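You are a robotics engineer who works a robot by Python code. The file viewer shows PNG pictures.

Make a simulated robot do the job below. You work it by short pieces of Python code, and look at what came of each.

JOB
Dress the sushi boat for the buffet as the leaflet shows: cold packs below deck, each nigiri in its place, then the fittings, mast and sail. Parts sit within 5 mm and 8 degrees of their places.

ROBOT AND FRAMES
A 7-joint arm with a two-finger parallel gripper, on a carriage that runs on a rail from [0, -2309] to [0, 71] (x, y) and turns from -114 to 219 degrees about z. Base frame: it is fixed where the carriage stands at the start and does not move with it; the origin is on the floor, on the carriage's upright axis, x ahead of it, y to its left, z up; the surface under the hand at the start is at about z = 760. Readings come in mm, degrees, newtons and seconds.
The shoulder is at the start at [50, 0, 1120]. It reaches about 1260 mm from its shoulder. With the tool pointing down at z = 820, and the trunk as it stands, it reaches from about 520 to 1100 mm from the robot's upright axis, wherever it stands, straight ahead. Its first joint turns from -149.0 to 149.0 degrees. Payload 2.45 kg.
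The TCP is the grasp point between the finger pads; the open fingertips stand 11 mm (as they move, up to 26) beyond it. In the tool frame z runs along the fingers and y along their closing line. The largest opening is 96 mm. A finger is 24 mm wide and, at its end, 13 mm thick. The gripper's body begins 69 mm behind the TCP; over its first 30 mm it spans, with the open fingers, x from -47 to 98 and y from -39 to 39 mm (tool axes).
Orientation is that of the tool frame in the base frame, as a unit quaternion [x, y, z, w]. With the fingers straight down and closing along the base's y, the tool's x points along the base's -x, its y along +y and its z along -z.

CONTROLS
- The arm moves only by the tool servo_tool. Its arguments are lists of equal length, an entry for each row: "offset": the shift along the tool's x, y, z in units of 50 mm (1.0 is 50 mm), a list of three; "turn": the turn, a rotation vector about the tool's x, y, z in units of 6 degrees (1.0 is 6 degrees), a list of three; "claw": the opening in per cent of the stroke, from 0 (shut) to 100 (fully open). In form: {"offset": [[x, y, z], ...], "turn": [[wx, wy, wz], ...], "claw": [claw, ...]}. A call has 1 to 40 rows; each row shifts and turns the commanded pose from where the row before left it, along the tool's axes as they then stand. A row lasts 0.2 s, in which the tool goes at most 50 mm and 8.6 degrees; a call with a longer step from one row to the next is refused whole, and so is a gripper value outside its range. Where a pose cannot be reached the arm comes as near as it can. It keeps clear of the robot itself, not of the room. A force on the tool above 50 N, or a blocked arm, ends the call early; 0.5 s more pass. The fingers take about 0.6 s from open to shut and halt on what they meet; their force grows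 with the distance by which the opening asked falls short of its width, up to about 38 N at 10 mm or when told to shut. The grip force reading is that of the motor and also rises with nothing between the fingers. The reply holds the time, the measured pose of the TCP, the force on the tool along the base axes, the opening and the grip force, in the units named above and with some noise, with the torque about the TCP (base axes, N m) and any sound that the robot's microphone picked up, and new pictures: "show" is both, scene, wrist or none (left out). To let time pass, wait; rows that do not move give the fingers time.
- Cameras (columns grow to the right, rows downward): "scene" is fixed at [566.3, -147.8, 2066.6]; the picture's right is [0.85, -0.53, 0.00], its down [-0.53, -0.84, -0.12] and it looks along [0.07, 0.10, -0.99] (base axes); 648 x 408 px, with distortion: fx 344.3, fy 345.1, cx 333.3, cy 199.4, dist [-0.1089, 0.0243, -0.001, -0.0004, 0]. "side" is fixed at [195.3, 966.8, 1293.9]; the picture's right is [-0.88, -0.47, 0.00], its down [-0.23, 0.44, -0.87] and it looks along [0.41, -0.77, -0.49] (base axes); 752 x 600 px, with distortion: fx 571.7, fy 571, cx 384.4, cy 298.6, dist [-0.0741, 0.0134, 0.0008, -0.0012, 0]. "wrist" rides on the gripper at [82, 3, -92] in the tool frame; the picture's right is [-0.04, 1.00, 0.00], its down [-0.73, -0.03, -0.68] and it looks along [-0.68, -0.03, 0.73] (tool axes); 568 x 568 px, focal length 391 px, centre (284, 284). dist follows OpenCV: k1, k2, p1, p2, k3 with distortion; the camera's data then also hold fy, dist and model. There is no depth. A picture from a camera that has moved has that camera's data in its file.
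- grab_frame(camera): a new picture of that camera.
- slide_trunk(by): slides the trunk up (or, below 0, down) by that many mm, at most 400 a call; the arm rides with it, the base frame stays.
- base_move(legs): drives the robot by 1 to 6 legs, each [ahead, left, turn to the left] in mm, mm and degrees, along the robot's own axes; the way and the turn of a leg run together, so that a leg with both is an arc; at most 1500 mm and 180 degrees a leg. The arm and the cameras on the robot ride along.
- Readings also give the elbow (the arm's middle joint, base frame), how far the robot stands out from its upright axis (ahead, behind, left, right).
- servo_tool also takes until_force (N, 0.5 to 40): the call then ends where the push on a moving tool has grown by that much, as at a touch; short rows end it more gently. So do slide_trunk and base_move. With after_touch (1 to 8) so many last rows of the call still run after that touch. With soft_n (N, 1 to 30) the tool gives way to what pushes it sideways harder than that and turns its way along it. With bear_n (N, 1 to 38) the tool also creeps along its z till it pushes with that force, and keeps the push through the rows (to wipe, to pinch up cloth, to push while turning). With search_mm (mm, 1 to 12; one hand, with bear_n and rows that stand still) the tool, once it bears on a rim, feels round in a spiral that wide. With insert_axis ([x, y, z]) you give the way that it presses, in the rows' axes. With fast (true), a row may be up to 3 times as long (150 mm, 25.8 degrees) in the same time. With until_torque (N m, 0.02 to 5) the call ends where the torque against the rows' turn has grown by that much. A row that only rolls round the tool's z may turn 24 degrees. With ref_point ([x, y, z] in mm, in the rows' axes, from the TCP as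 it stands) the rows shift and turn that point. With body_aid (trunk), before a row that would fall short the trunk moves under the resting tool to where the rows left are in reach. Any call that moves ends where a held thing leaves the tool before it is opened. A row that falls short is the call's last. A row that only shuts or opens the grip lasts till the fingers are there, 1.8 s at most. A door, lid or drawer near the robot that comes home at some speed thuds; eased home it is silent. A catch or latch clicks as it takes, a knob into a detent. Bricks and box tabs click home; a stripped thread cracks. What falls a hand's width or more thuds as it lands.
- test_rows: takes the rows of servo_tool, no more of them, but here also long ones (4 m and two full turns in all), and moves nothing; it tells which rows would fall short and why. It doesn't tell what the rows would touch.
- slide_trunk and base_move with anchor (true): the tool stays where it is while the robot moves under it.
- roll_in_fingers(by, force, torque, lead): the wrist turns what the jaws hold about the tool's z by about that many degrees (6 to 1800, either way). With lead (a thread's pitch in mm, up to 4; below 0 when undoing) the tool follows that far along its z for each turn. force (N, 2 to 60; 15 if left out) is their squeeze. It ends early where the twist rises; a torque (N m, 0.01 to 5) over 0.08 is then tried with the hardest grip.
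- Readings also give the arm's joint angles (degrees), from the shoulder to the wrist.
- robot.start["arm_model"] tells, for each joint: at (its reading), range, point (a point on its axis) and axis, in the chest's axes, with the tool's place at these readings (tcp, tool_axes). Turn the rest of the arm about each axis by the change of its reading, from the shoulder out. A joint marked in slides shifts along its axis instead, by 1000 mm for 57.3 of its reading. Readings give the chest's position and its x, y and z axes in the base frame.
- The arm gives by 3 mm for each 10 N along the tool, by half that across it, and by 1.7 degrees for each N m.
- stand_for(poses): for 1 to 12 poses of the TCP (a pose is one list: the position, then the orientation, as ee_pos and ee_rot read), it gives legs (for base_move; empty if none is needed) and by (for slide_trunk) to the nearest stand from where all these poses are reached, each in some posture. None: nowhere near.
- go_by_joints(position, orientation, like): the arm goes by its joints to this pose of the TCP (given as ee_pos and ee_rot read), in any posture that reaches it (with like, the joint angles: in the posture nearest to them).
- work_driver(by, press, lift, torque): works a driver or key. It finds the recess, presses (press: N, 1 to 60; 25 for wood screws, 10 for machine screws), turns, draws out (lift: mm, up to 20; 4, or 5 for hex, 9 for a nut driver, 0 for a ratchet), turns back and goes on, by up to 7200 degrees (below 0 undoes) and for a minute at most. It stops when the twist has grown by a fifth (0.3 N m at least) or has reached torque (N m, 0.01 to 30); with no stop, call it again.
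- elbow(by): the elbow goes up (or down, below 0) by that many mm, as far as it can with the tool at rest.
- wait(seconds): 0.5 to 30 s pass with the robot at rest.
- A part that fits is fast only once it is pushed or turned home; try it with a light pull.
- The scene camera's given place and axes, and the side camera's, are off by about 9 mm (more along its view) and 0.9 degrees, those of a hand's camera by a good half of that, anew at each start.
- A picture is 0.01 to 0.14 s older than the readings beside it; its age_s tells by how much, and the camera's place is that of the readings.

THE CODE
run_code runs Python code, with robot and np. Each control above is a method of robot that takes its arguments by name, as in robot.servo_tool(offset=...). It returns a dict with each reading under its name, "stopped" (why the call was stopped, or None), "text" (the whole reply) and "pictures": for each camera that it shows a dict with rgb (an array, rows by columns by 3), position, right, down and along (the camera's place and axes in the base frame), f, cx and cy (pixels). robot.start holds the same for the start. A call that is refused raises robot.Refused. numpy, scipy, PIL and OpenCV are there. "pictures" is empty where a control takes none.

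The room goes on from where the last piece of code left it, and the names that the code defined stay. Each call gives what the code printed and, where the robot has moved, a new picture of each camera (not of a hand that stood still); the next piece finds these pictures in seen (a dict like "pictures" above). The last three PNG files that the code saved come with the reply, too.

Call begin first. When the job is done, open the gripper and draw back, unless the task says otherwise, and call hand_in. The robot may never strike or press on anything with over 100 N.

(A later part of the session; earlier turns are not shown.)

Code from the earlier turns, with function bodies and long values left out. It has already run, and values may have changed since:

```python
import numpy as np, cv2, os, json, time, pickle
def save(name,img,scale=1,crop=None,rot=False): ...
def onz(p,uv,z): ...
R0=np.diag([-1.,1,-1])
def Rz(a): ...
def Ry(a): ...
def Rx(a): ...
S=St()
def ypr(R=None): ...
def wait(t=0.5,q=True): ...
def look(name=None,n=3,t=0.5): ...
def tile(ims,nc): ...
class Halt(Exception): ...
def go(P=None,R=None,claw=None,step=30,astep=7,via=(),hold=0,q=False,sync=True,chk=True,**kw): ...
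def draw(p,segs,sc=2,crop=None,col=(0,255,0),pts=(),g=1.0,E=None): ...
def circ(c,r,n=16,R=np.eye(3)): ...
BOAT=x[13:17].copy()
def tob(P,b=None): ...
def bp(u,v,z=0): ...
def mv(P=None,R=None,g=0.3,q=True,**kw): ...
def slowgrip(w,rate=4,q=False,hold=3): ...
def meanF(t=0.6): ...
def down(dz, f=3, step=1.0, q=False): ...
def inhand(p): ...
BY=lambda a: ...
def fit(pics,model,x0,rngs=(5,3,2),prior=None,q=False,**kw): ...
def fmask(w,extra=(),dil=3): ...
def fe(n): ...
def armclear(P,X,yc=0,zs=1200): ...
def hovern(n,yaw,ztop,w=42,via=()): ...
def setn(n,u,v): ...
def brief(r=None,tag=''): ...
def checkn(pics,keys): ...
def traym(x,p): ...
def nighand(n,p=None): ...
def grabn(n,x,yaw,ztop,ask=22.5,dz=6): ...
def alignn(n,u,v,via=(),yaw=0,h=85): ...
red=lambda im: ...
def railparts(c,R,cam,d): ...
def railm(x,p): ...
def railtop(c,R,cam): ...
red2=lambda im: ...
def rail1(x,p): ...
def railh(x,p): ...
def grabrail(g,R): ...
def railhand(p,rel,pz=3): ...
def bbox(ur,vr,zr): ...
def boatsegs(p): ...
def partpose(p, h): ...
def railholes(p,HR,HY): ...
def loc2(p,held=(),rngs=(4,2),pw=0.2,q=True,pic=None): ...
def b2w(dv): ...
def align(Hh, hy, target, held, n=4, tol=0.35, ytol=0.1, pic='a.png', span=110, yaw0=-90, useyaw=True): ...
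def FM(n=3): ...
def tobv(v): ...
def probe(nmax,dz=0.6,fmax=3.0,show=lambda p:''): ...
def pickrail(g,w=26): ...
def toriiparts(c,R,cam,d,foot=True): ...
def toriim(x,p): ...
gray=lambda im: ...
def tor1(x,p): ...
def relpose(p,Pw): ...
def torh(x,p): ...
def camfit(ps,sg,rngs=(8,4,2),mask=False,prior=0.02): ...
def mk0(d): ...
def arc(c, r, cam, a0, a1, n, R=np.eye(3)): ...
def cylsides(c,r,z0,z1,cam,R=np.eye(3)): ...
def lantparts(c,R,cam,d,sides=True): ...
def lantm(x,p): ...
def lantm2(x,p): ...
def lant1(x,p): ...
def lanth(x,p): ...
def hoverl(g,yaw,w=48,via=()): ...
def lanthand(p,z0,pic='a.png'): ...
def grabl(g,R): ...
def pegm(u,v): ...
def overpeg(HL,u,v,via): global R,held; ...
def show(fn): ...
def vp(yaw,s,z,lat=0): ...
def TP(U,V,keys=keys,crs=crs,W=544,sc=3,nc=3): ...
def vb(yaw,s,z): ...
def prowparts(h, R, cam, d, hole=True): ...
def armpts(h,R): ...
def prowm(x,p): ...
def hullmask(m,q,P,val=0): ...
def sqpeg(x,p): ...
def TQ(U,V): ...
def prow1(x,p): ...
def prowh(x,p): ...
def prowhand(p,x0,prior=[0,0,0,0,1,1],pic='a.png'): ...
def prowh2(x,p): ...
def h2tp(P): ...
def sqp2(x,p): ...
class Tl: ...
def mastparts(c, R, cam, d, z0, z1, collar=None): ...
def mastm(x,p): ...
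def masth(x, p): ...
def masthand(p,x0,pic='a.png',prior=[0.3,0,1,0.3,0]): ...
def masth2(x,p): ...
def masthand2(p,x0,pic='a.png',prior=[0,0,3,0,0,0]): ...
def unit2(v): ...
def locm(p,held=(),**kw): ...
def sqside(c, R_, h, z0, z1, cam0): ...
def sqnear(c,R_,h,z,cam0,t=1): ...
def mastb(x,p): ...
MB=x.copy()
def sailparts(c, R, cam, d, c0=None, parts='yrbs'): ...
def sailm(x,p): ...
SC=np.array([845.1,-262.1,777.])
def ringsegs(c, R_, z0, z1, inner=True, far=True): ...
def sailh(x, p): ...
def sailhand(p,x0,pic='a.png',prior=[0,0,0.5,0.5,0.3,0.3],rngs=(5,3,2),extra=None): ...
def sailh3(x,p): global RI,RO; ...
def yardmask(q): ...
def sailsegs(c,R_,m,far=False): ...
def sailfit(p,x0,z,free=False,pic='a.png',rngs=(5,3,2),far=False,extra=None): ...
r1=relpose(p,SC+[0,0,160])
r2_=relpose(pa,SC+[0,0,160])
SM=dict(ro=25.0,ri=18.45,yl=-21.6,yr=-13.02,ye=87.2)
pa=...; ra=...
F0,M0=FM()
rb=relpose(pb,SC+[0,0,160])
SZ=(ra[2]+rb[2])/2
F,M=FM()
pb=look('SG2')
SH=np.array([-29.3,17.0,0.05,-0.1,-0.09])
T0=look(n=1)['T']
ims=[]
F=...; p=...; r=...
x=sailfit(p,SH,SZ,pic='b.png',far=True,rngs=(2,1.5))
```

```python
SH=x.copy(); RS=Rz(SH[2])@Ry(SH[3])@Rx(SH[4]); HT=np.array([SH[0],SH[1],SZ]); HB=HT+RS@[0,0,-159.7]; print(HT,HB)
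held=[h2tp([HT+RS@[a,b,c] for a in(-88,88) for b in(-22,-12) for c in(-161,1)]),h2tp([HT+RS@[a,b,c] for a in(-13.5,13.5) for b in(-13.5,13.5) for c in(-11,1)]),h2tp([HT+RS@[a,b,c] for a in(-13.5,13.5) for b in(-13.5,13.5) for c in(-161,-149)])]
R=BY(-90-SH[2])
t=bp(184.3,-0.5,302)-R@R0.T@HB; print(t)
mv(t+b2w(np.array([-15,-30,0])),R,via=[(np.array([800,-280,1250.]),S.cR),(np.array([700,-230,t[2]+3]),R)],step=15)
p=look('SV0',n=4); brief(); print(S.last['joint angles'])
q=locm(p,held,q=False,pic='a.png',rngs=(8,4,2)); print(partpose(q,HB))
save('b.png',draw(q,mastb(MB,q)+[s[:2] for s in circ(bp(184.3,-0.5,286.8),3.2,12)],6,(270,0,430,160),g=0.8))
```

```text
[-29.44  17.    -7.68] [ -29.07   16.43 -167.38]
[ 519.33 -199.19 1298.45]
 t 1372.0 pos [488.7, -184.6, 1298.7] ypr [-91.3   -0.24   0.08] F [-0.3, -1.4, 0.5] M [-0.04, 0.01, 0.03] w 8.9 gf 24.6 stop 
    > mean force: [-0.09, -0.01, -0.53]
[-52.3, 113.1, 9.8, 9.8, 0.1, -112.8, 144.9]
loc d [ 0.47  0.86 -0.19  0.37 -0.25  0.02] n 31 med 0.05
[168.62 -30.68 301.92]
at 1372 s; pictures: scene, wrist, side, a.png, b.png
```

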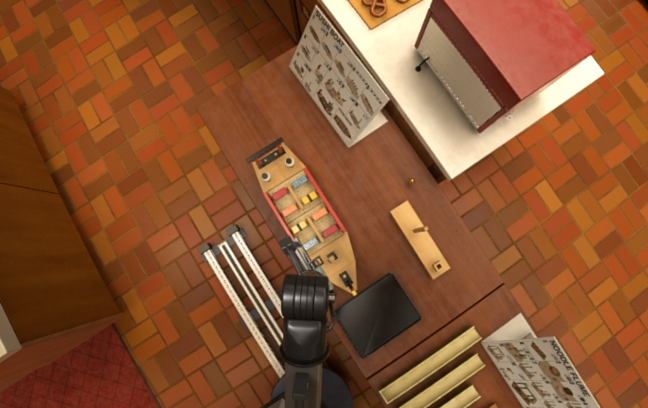

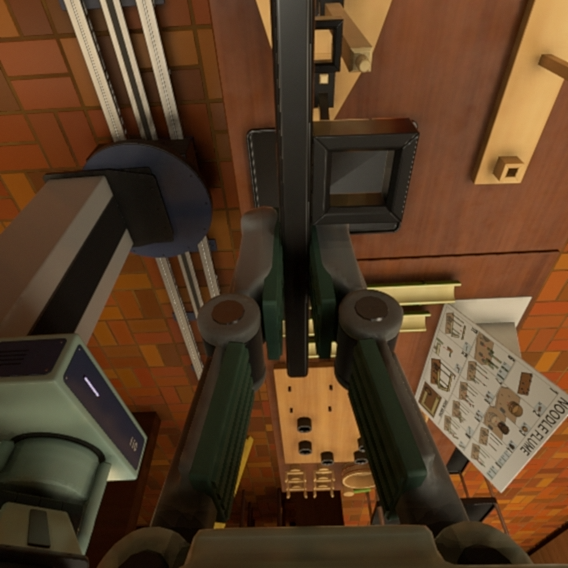

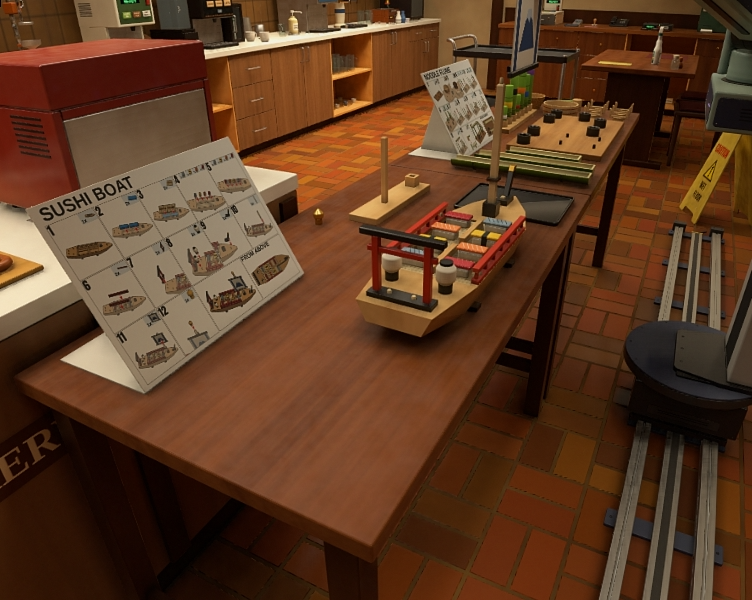

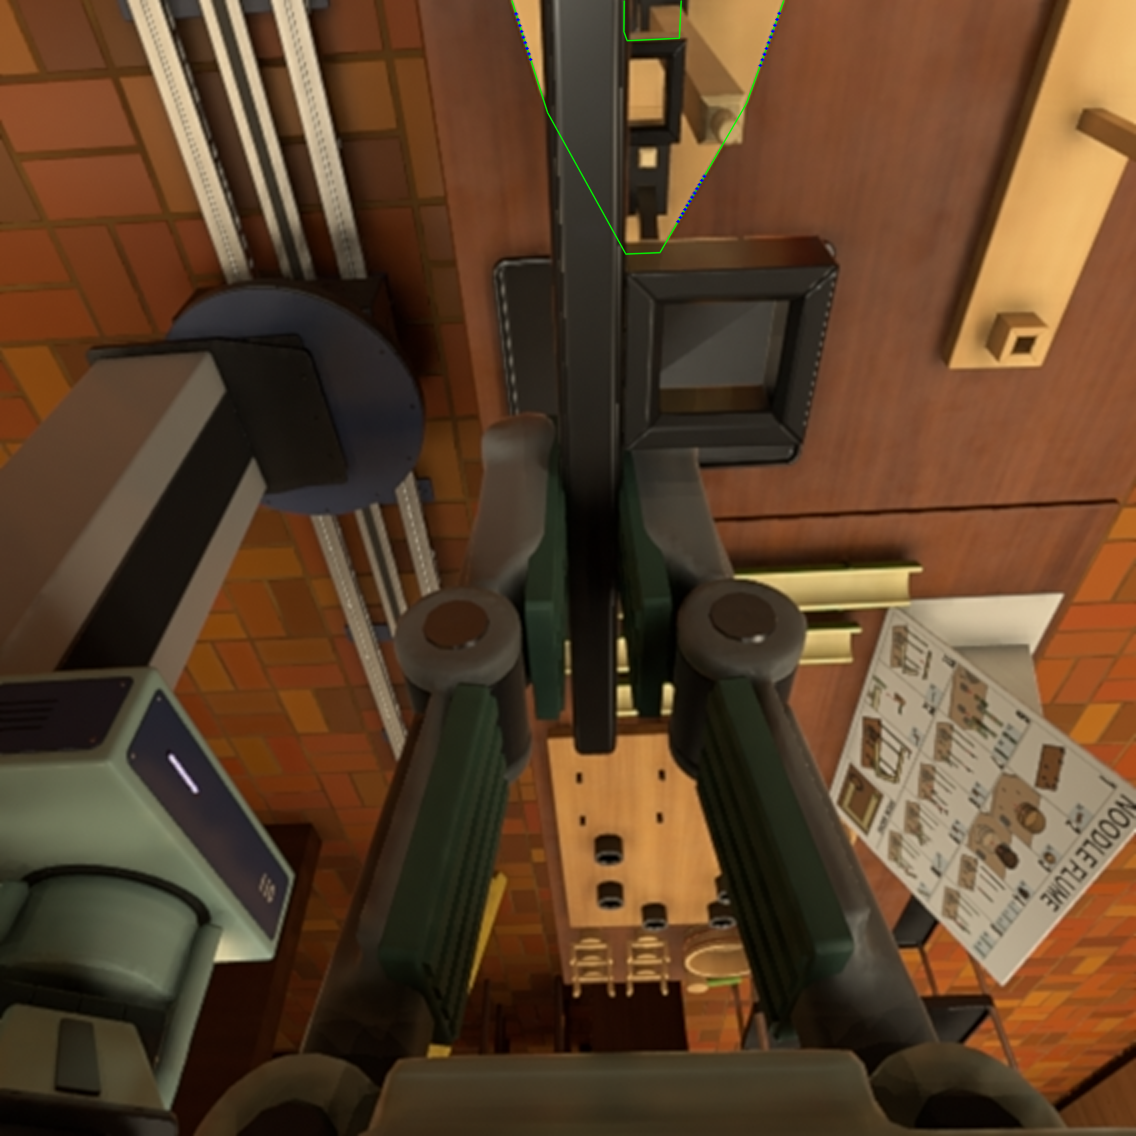

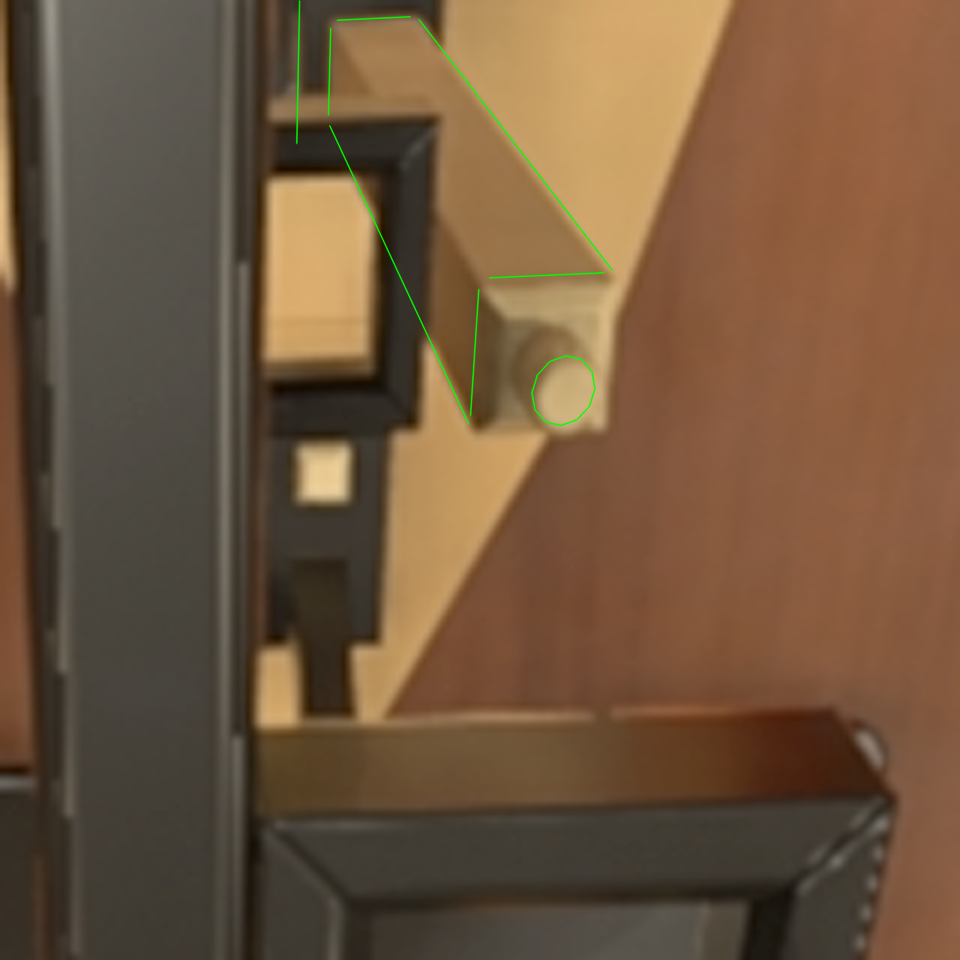

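```python
MT=np.array([184.8,-0.6])
def sailview(p,name=None,sc=8,crop=(295,0,375,100)):
    q=locm(p,held); c=partpose(q,HB); ct=partpose(q,HT)
    sg=mastb(np.r_[MB[:2],MB[2:4],272.3],q)+[s[:2] for s in circ(bp(MT[0],MT[1],286.8),3.2,12)]
    im=draw(q,sg,sc,crop,g=0.8); raw=draw(q,[],sc,crop,g=0.8)
    if name: save(name,tile([raw,im],2))
    print('low ring',c,'top ring',ct,'yaw %.2f'%(ypr(q['TR'])[0]-BOAT[2]+90),'n',len(q['E'])); return q,c
c=partpose(q,HB)
mv(S.cp+b2w(np.r_[MT-c[:2],0]),S.cR,g=0,step=6); q,c=sailview(look())
mv(S.cp+b2w(np.r_[0.8*(MT-c[:2]),292-c[2]]),S.cR,g=0,step=3); q,c=sailview(look(n=4),'a.png')
```

```text
low ring [184.54  -0.15 300.04] top ring [184.77   0.14 459.74] yaw -0.43 n 43
low ring [184.8   -0.16 292.99] top ring [185.15   0.19 452.69] yaw -0.43 n 47
at 1376 s; pictures: scene, wrist, side, a.png
```

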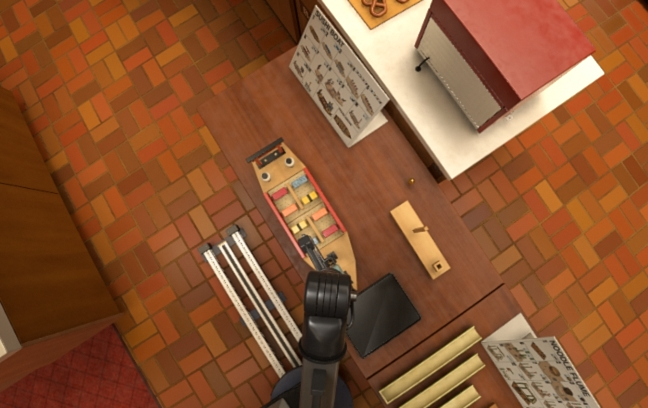

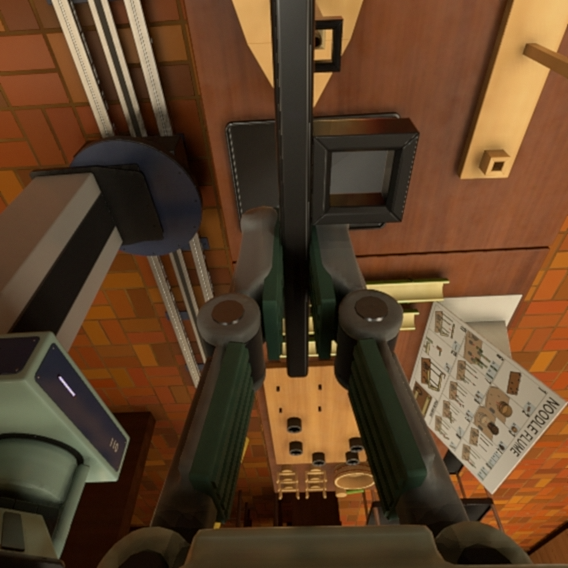

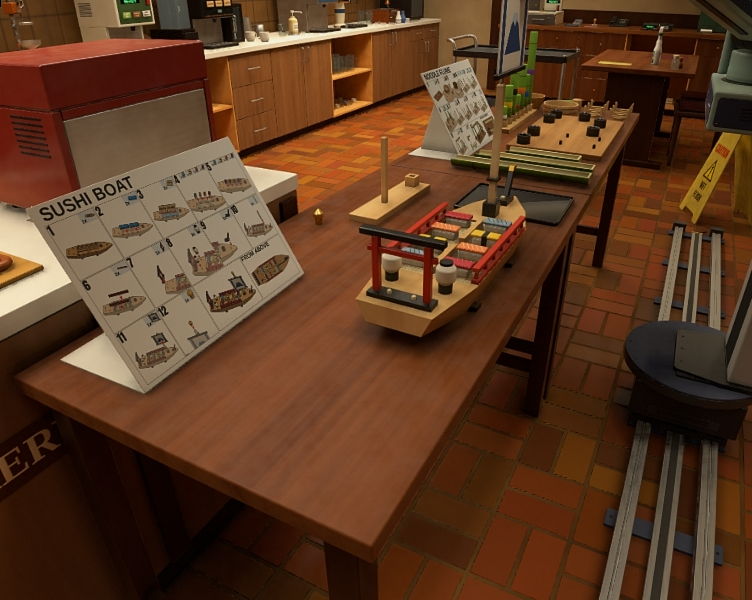

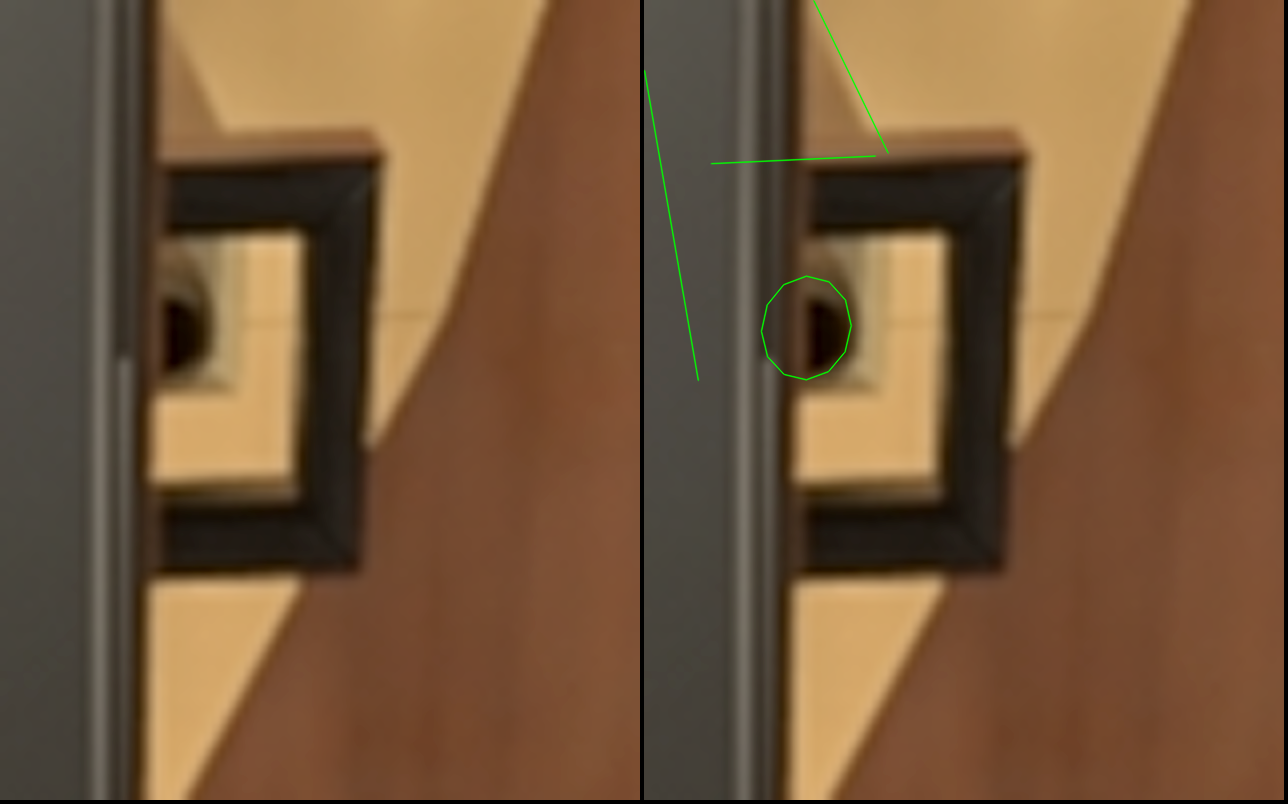

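```python
F0,M0=FM(); ims=[]
mv(S.cp+b2w(np.array([0,-0.7,0])),S.cR,g=0,chk=False)
for dz in (14,7,8,12):
    r=down(dz,f=2,step=1.0,q=True); q,c=sailview(look(n=3)); F=meanF(0.5); print('  F',tobv(F-F0))
    ims.append(draw(q,[],6,(300,0,368,110),g=0.8))
    if r['stopped']: break
save('a.png',tile(ims,4))
```

```text
low ring [182.69  -1.48 279.31] top ring [182.99  -1.19 439.01] yaw -0.44 n 54
  F [0.02 0.23 0.25]
low ring [183.37  -2.25 272.61] top ring [183.55  -1.9  432.31] yaw -0.42 n 57
  F [0.01 0.2  0.36]
low ring [182.61  -1.68 263.96] top ring [182.79  -1.34 423.66] yaw -0.41 n 60
  F [0.44 0.3  0.16]
low ring [183.    -2.42 252.81] top ring [183.38  -2.15 412.51] yaw -0.39 n 58
  F [ 0.19  0.22 -0.1 ]
at 1392 s; pictures: scene, wrist, side, a.png
```

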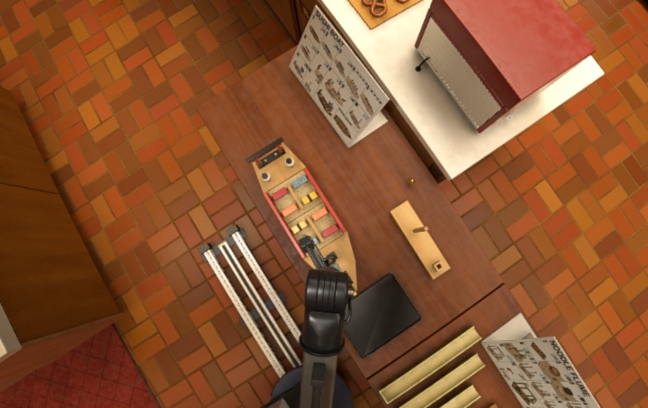

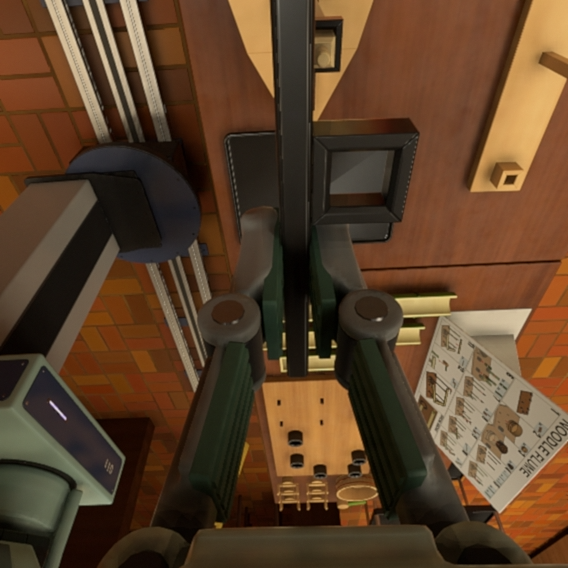

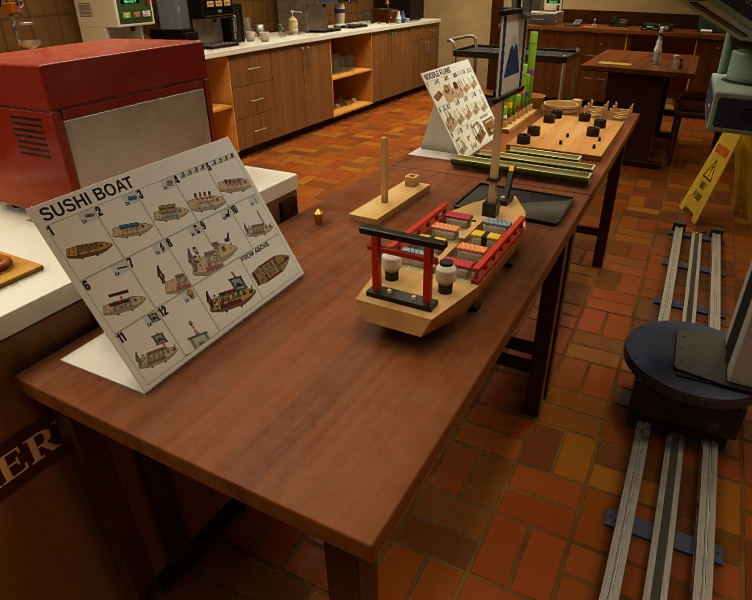

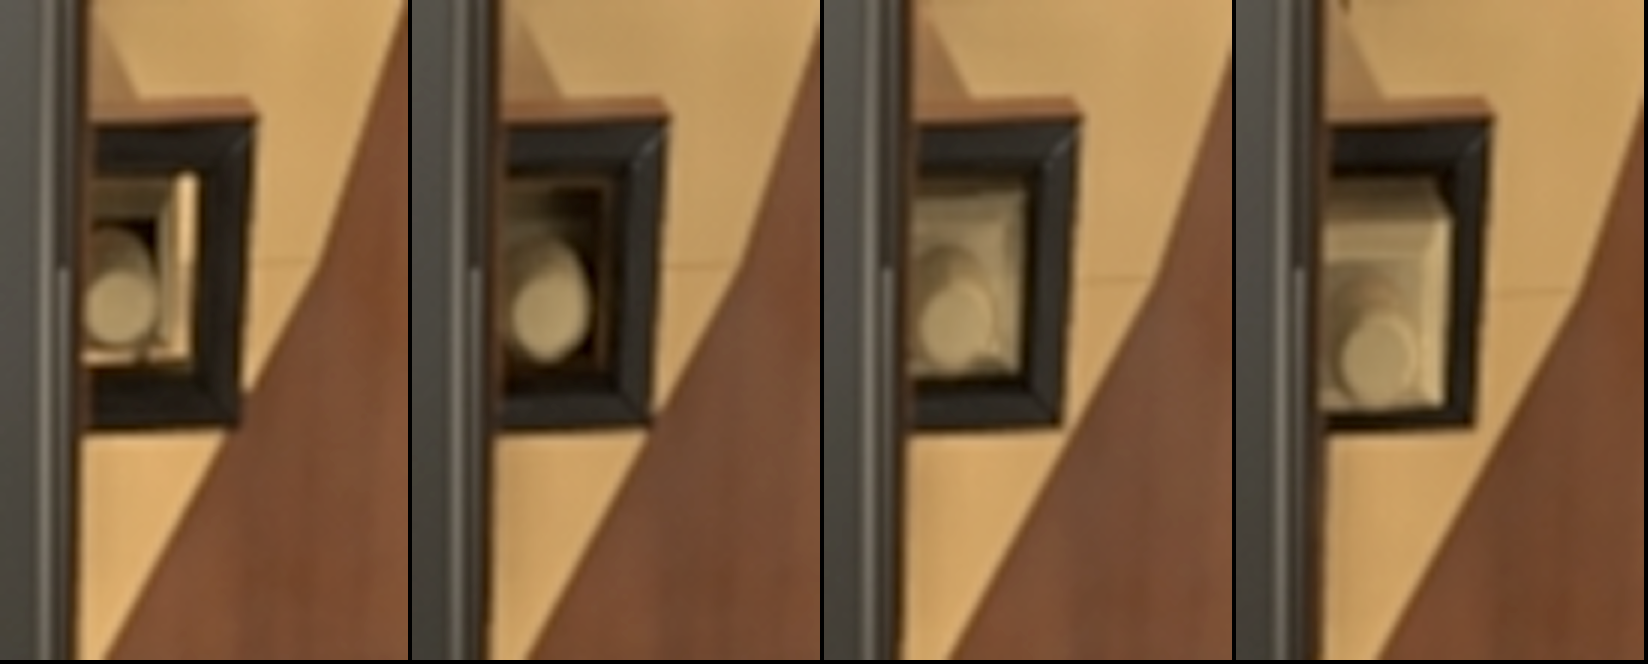

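```python
for zt in (215,178,146):
    mv(S.cp+b2w(np.r_[0.8*(MT-c[:2]),0]),S.cR,g=0,chk=False)
    r=down(c[2]-zt,f=2,step=2.5,q=True); q,c=sailview(look(n=3)); F=meanF(0.5); print('  F',tobv(F-F0))
    if r['stopped']: break
q,c=sailview(look(n=4),'a.png',sc=5,crop=(280,0,440,240))
```

```text
low ring [185.31   0.13 213.14] top ring [185.44   0.62 372.83] yaw -0.44 n 47
  F [ 0.41  0.06 -0.08]
low ring [184.05   0.82 180.76] top ring [184.27   1.35 340.46] yaw -0.45 n 53
  F [0.28 0.3  0.09]
low ring [186.26  -1.38 144.33] top ring [186.61  -0.96 304.03] yaw -0.40 n 54
  F [0.61 0.07 0.07]
low ring [186.28  -1.38 144.34] top ring [186.64  -0.96 304.04] yaw -0.40 n 54
at 1408 s; pictures: scene, wrist, side, a.png
```

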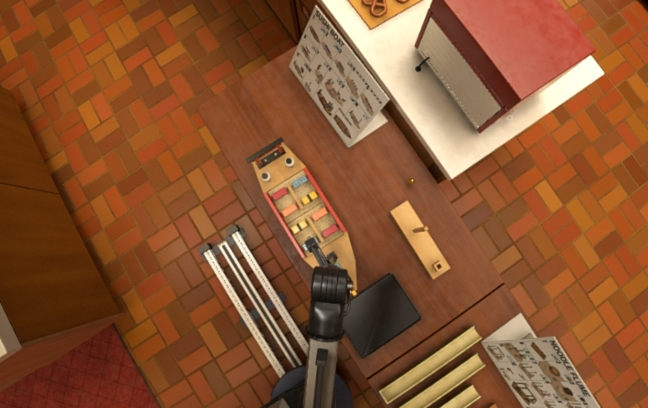

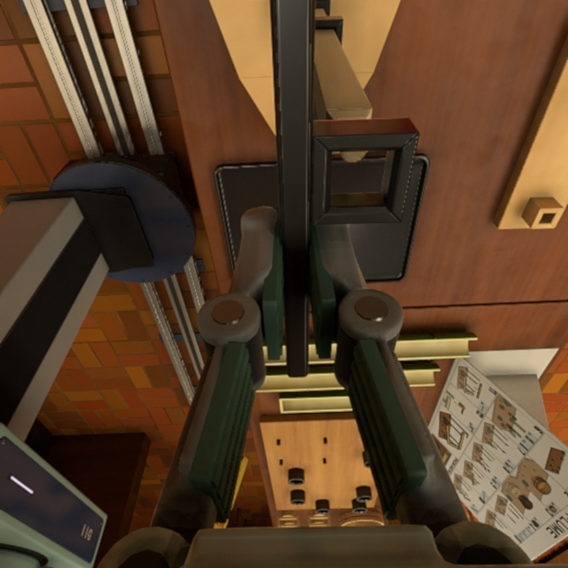

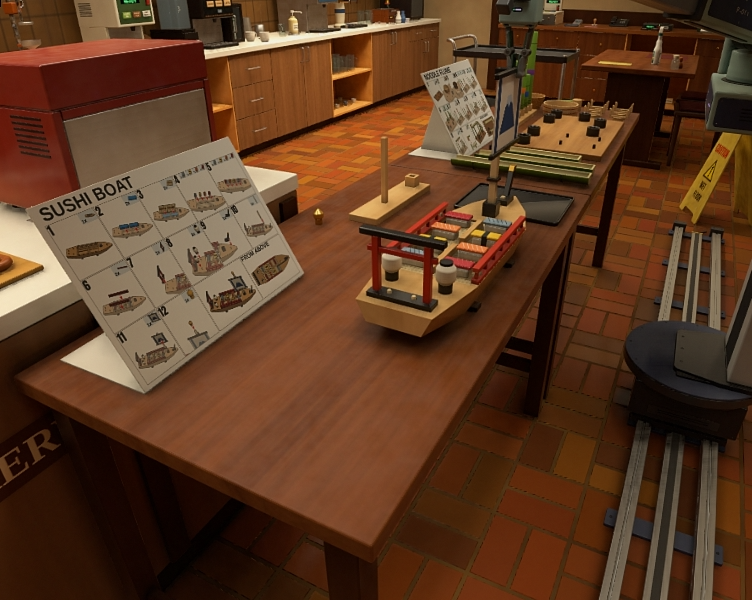

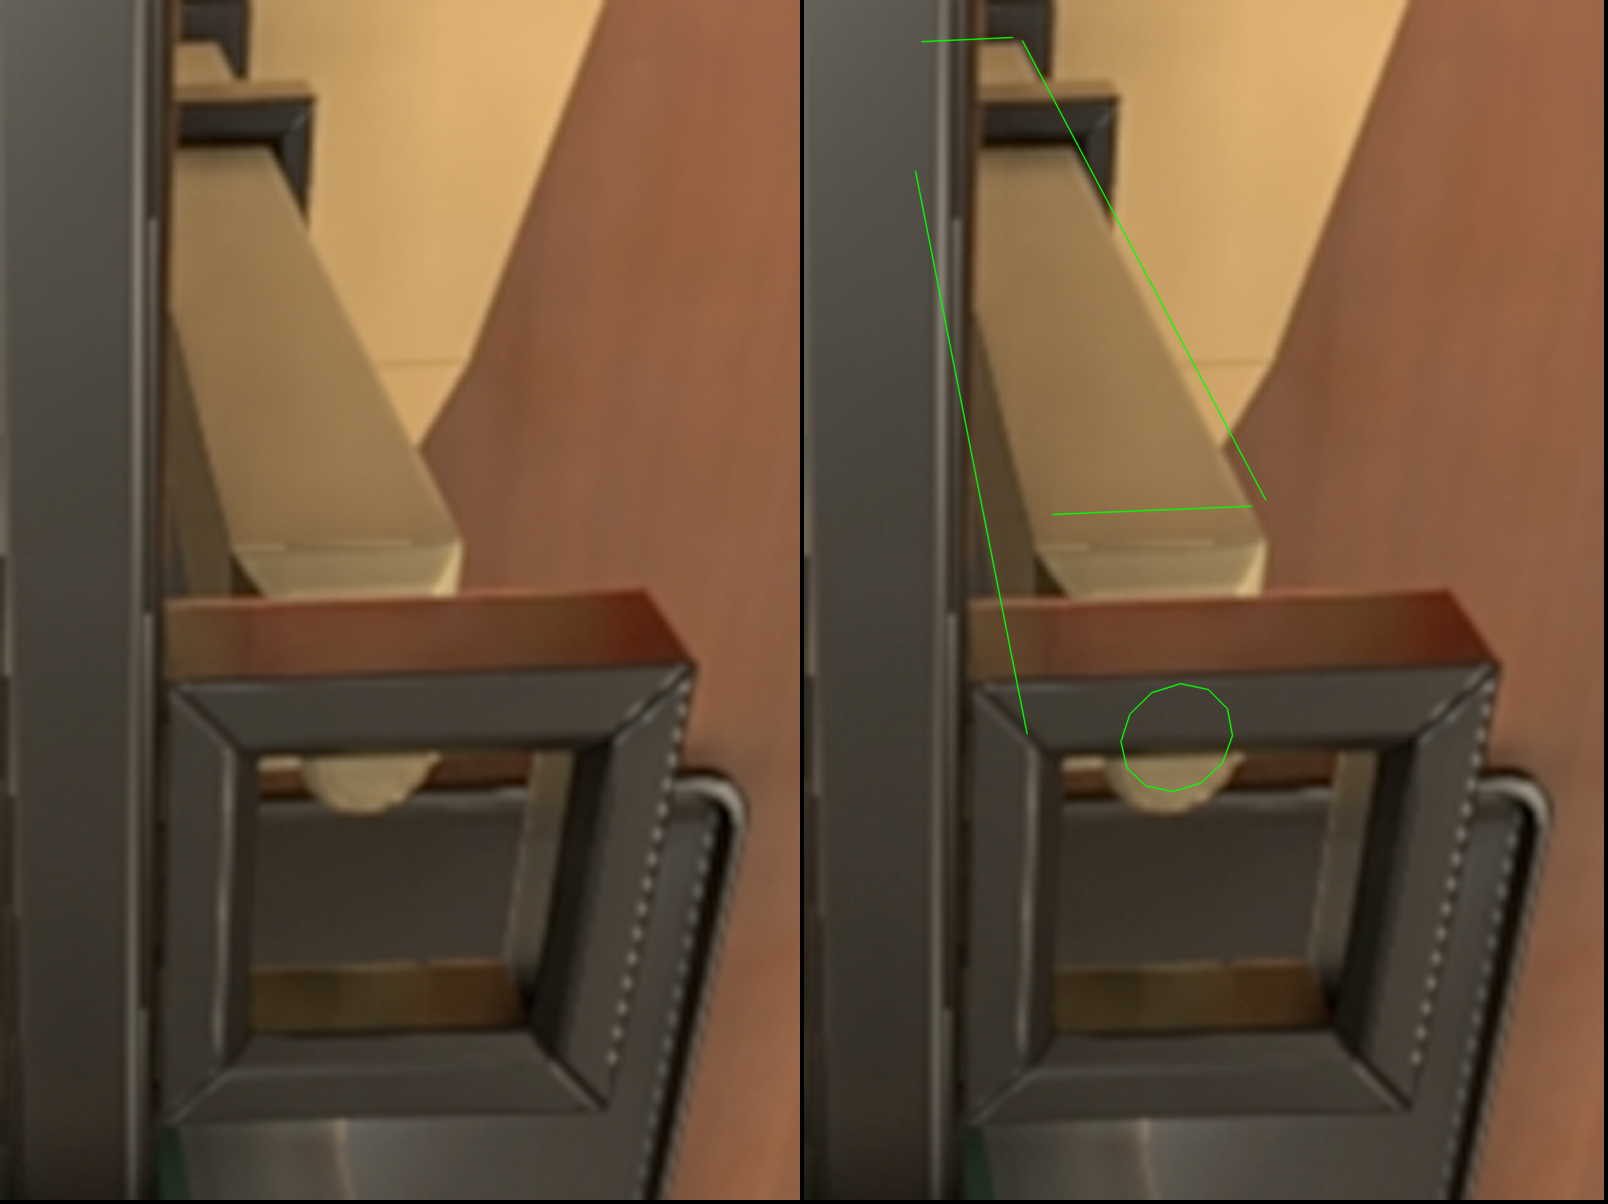

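```python
a=[tob(onz(q,np.array([280+(U+.5)/5-.5,(V+.5)/5-.5]),BOAT[3]+272.3)) for U,V in [(232,550),(461,541)]]
a=np.array(a).reshape(2,3); print(a); mt=a.mean(0)[:2]+[7,0]; ct=partpose(q,HT); print('mast top',mt,'ring',ct)
mv(S.cp+b2w(np.r_[0.8*(mt-ct[:2]),0]),S.cR,g=0,chk=False); ims=[]
for dz in (14,7,8,12):
    r=down(dz,f=2,step=1.0,q=True); q,c=sailview(look(n=3)); F=meanF(0.5); print('  F',tobv(F-F0))
    ims.append(draw(q,[],3,(295,90,430,260),g=0.8))
    if r['stopped']: break
save('a.png',tile(ims,4))
```

```text
[[178.94  -7.59 272.3 ]
 [178.97   6.36 272.3 ]]
mast top [185.95  -0.61] ring [186.64  -0.96 304.04]
low ring [184.24  -0.78 130.41] top ring [184.63  -0.41 290.11] yaw -0.43 n 58
  F [-0.07 -0.   -0.11]
low ring [185.48  -0.28 123.37] top ring [185.75   0.09 283.07] yaw -0.40 n 57
  F [ 0.23 -0.12  0.11]
low ring [185.47  -1.04 114.27] top ring [185.65  -0.68 273.97] yaw -0.42 n 59
  F [0.19 0.35 0.31]
low ring [184.93  -0.8  103.3 ] top ring [185.21  -0.38 263.  ] yaw -0.41 n 58
  F [0.37 0.16 0.15]
at 1422 s; pictures: scene, wrist, side, a.png
```

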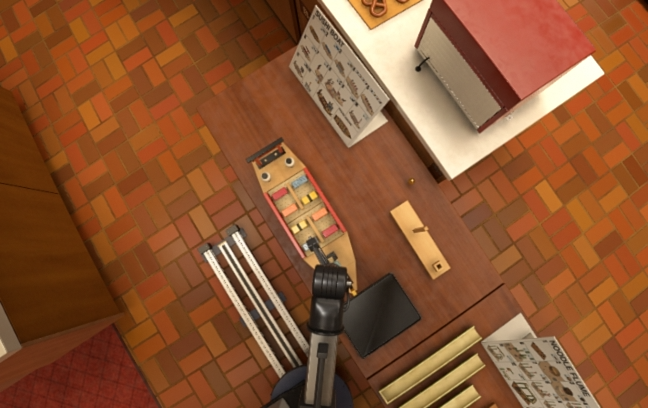

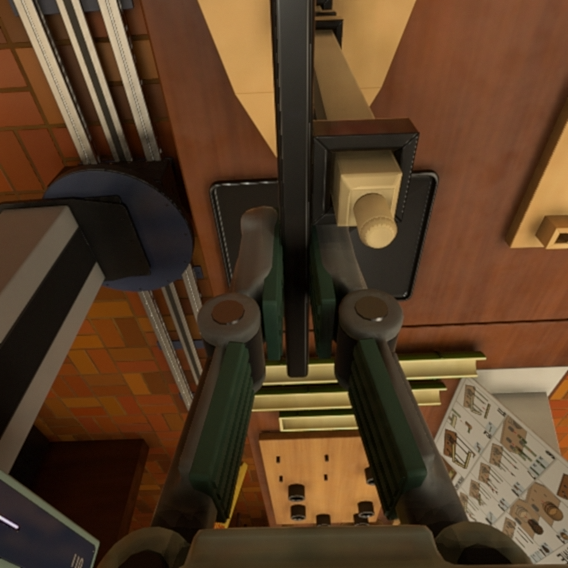

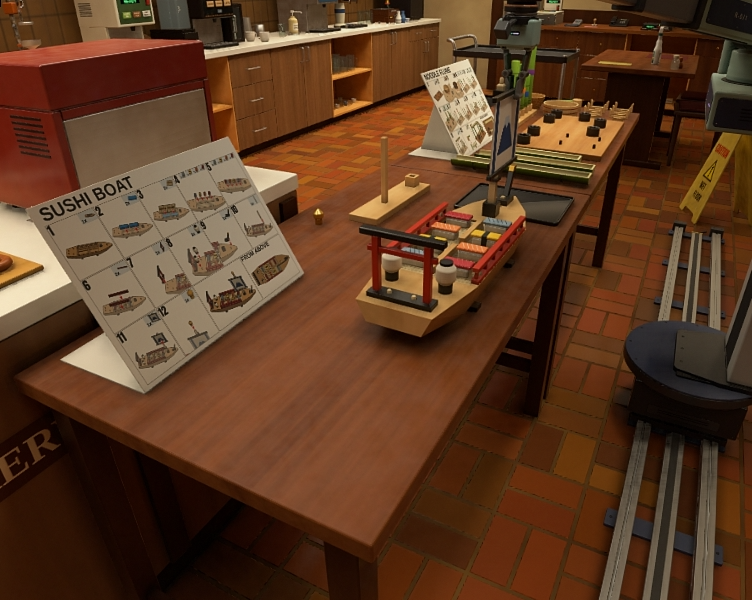

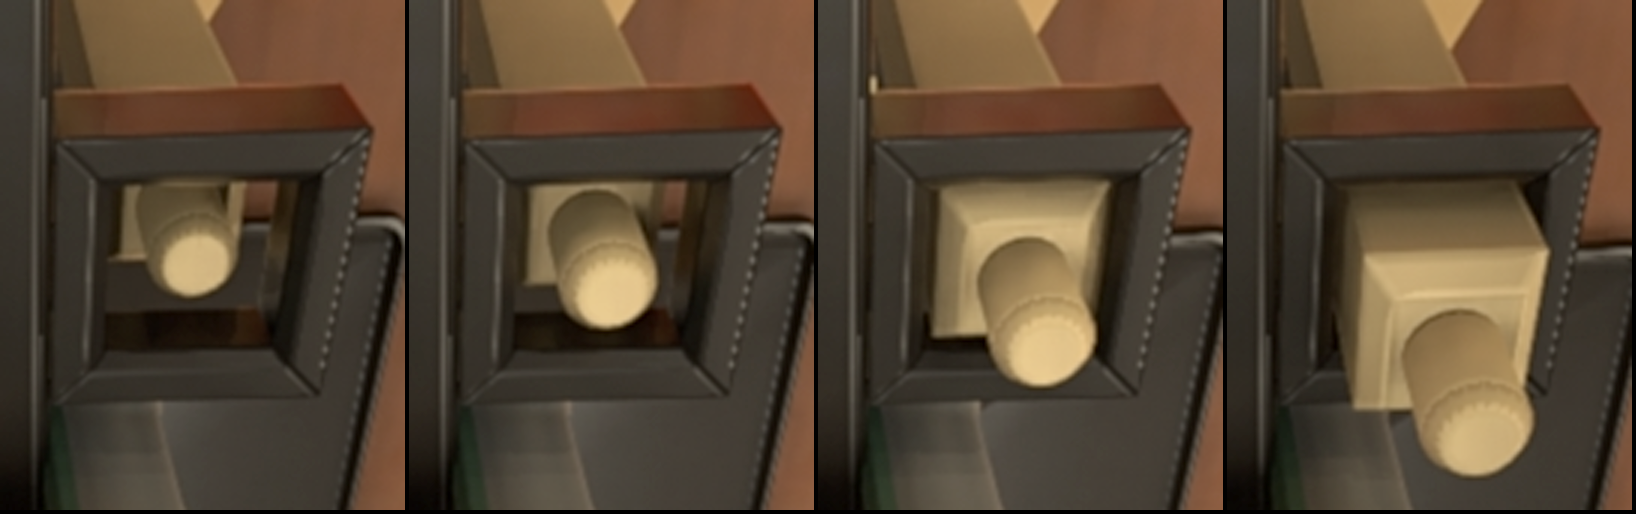

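```python
mv(S.cp+b2w(np.array([0.3,0.5,0])),S.cR,g=0,chk=False)
r=down(25,f=2,step=0.7); q,c=sailview(look(n=3),'a.png',sc=4,crop=(280,0,440,300)); F,M=FM(); print(tobv(F-F0),M-M0)
```

```text
t 1428.6 pos [517.4, -200.6, 1081.2] ypr [-91.3   -0.24   0.08] F [-0.7, 1.0, -0.5] M [0.03, 0.02, 0.01] w 8.9 gf 24.0 stop stopped in row 30: the force on the tool changed by as much as was ask
low ring [184.34  -0.18  84.76] top ring [184.51   0.11 244.46] yaw -0.43 n 62
[0.46 0.21 0.53] [-0.03 -0.01  0.  ]
at 1431 s; pictures: scene, wrist, side, a.png
```

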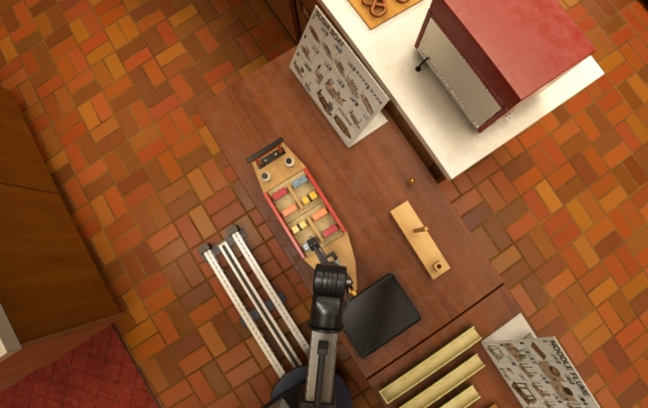

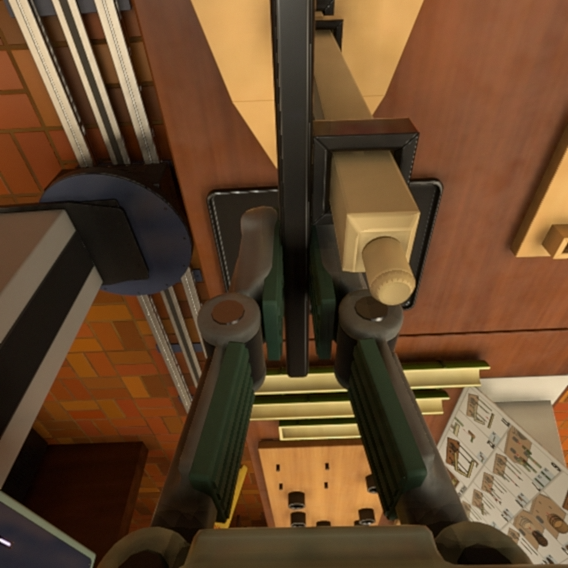

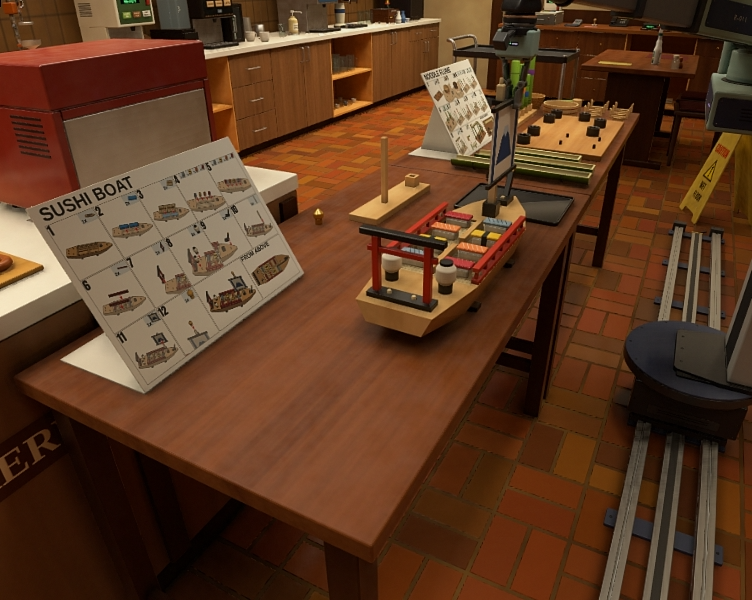

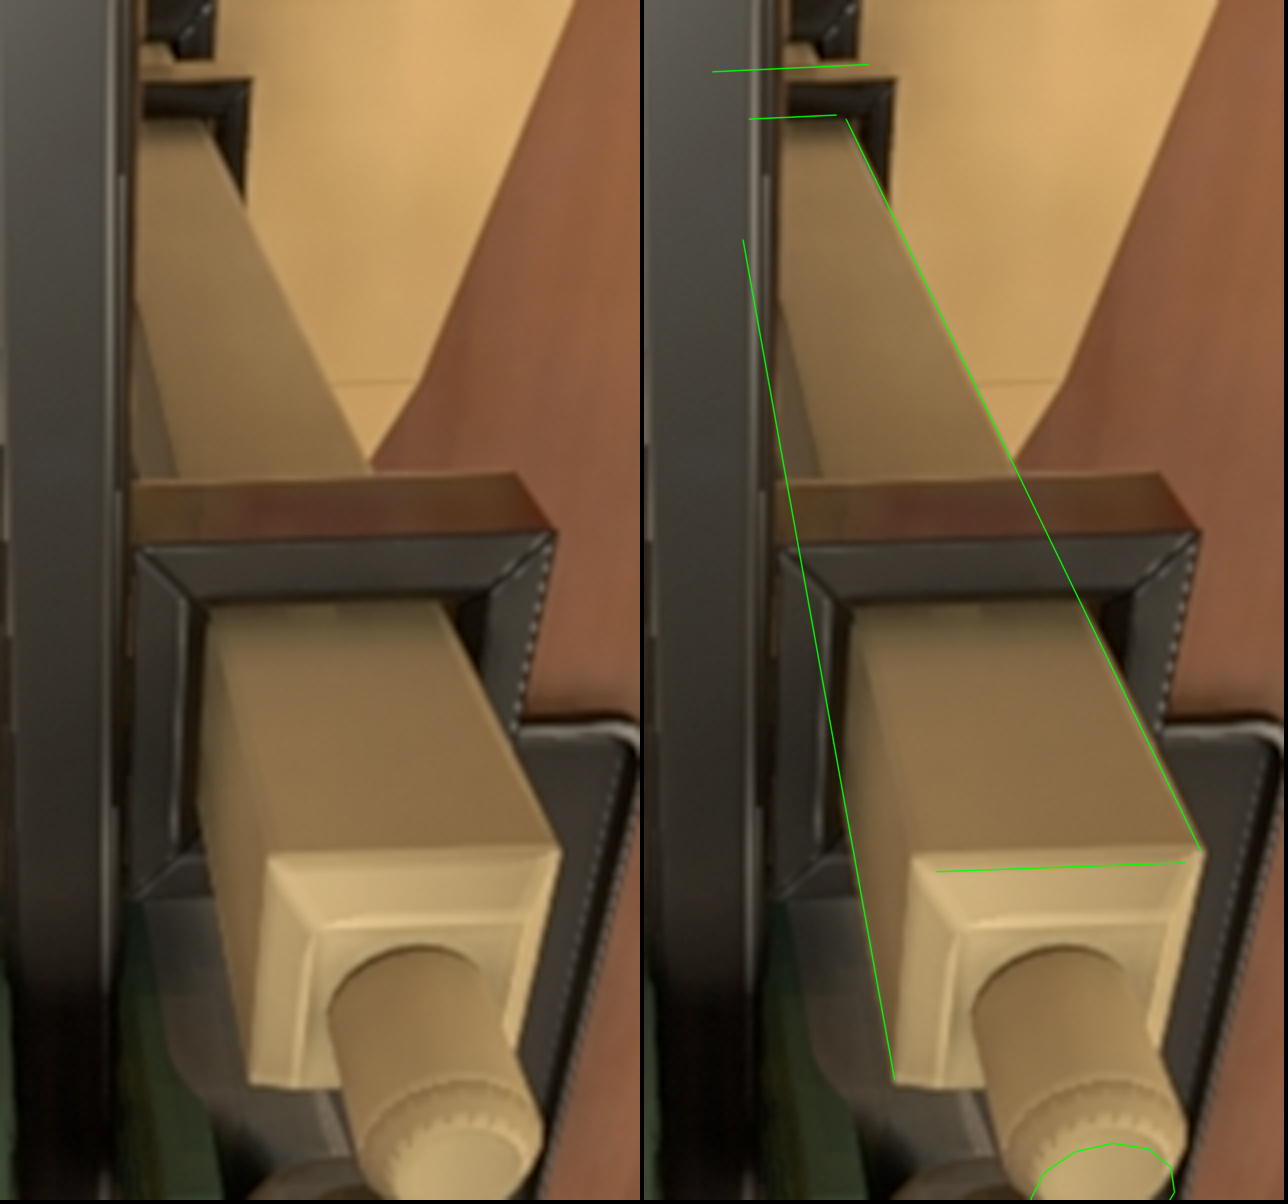

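```python
slowgrip(8,rate=3,hold=1,q=True); slowgrip(16,rate=0.8,q=True); p1=look('SR0'); slowgrip(32,rate=1.5); wait(1.5); p2=look('SR1')
x=sailfit(p1,SH,SZ,pic=None,rngs=(8,4,2)); x=sailfit(p2,x,SZ,pic='a.png',rngs=(8,4,2))
```

```text
t 1438.3 pos [518.3, -200.0, 1081.1] ypr [-91.13  -0.08   0.08] F [0.1, -0.4, 0.6] M [0.02, 0.0, -0.01] w 31.7 gf 0.1 stop 
    > mean force: [0.13, 0.02, -0.09]
fit [-28.58  17.03   0.08   0.07  -0.47] n [54] med 0.26 rms 0.47
fit [-28.61  14.43  -0.94   0.06   0.47] n [149] med 0.43 rms 0.66
at 1440 s; pictures: scene, wrist, side, a.png
```

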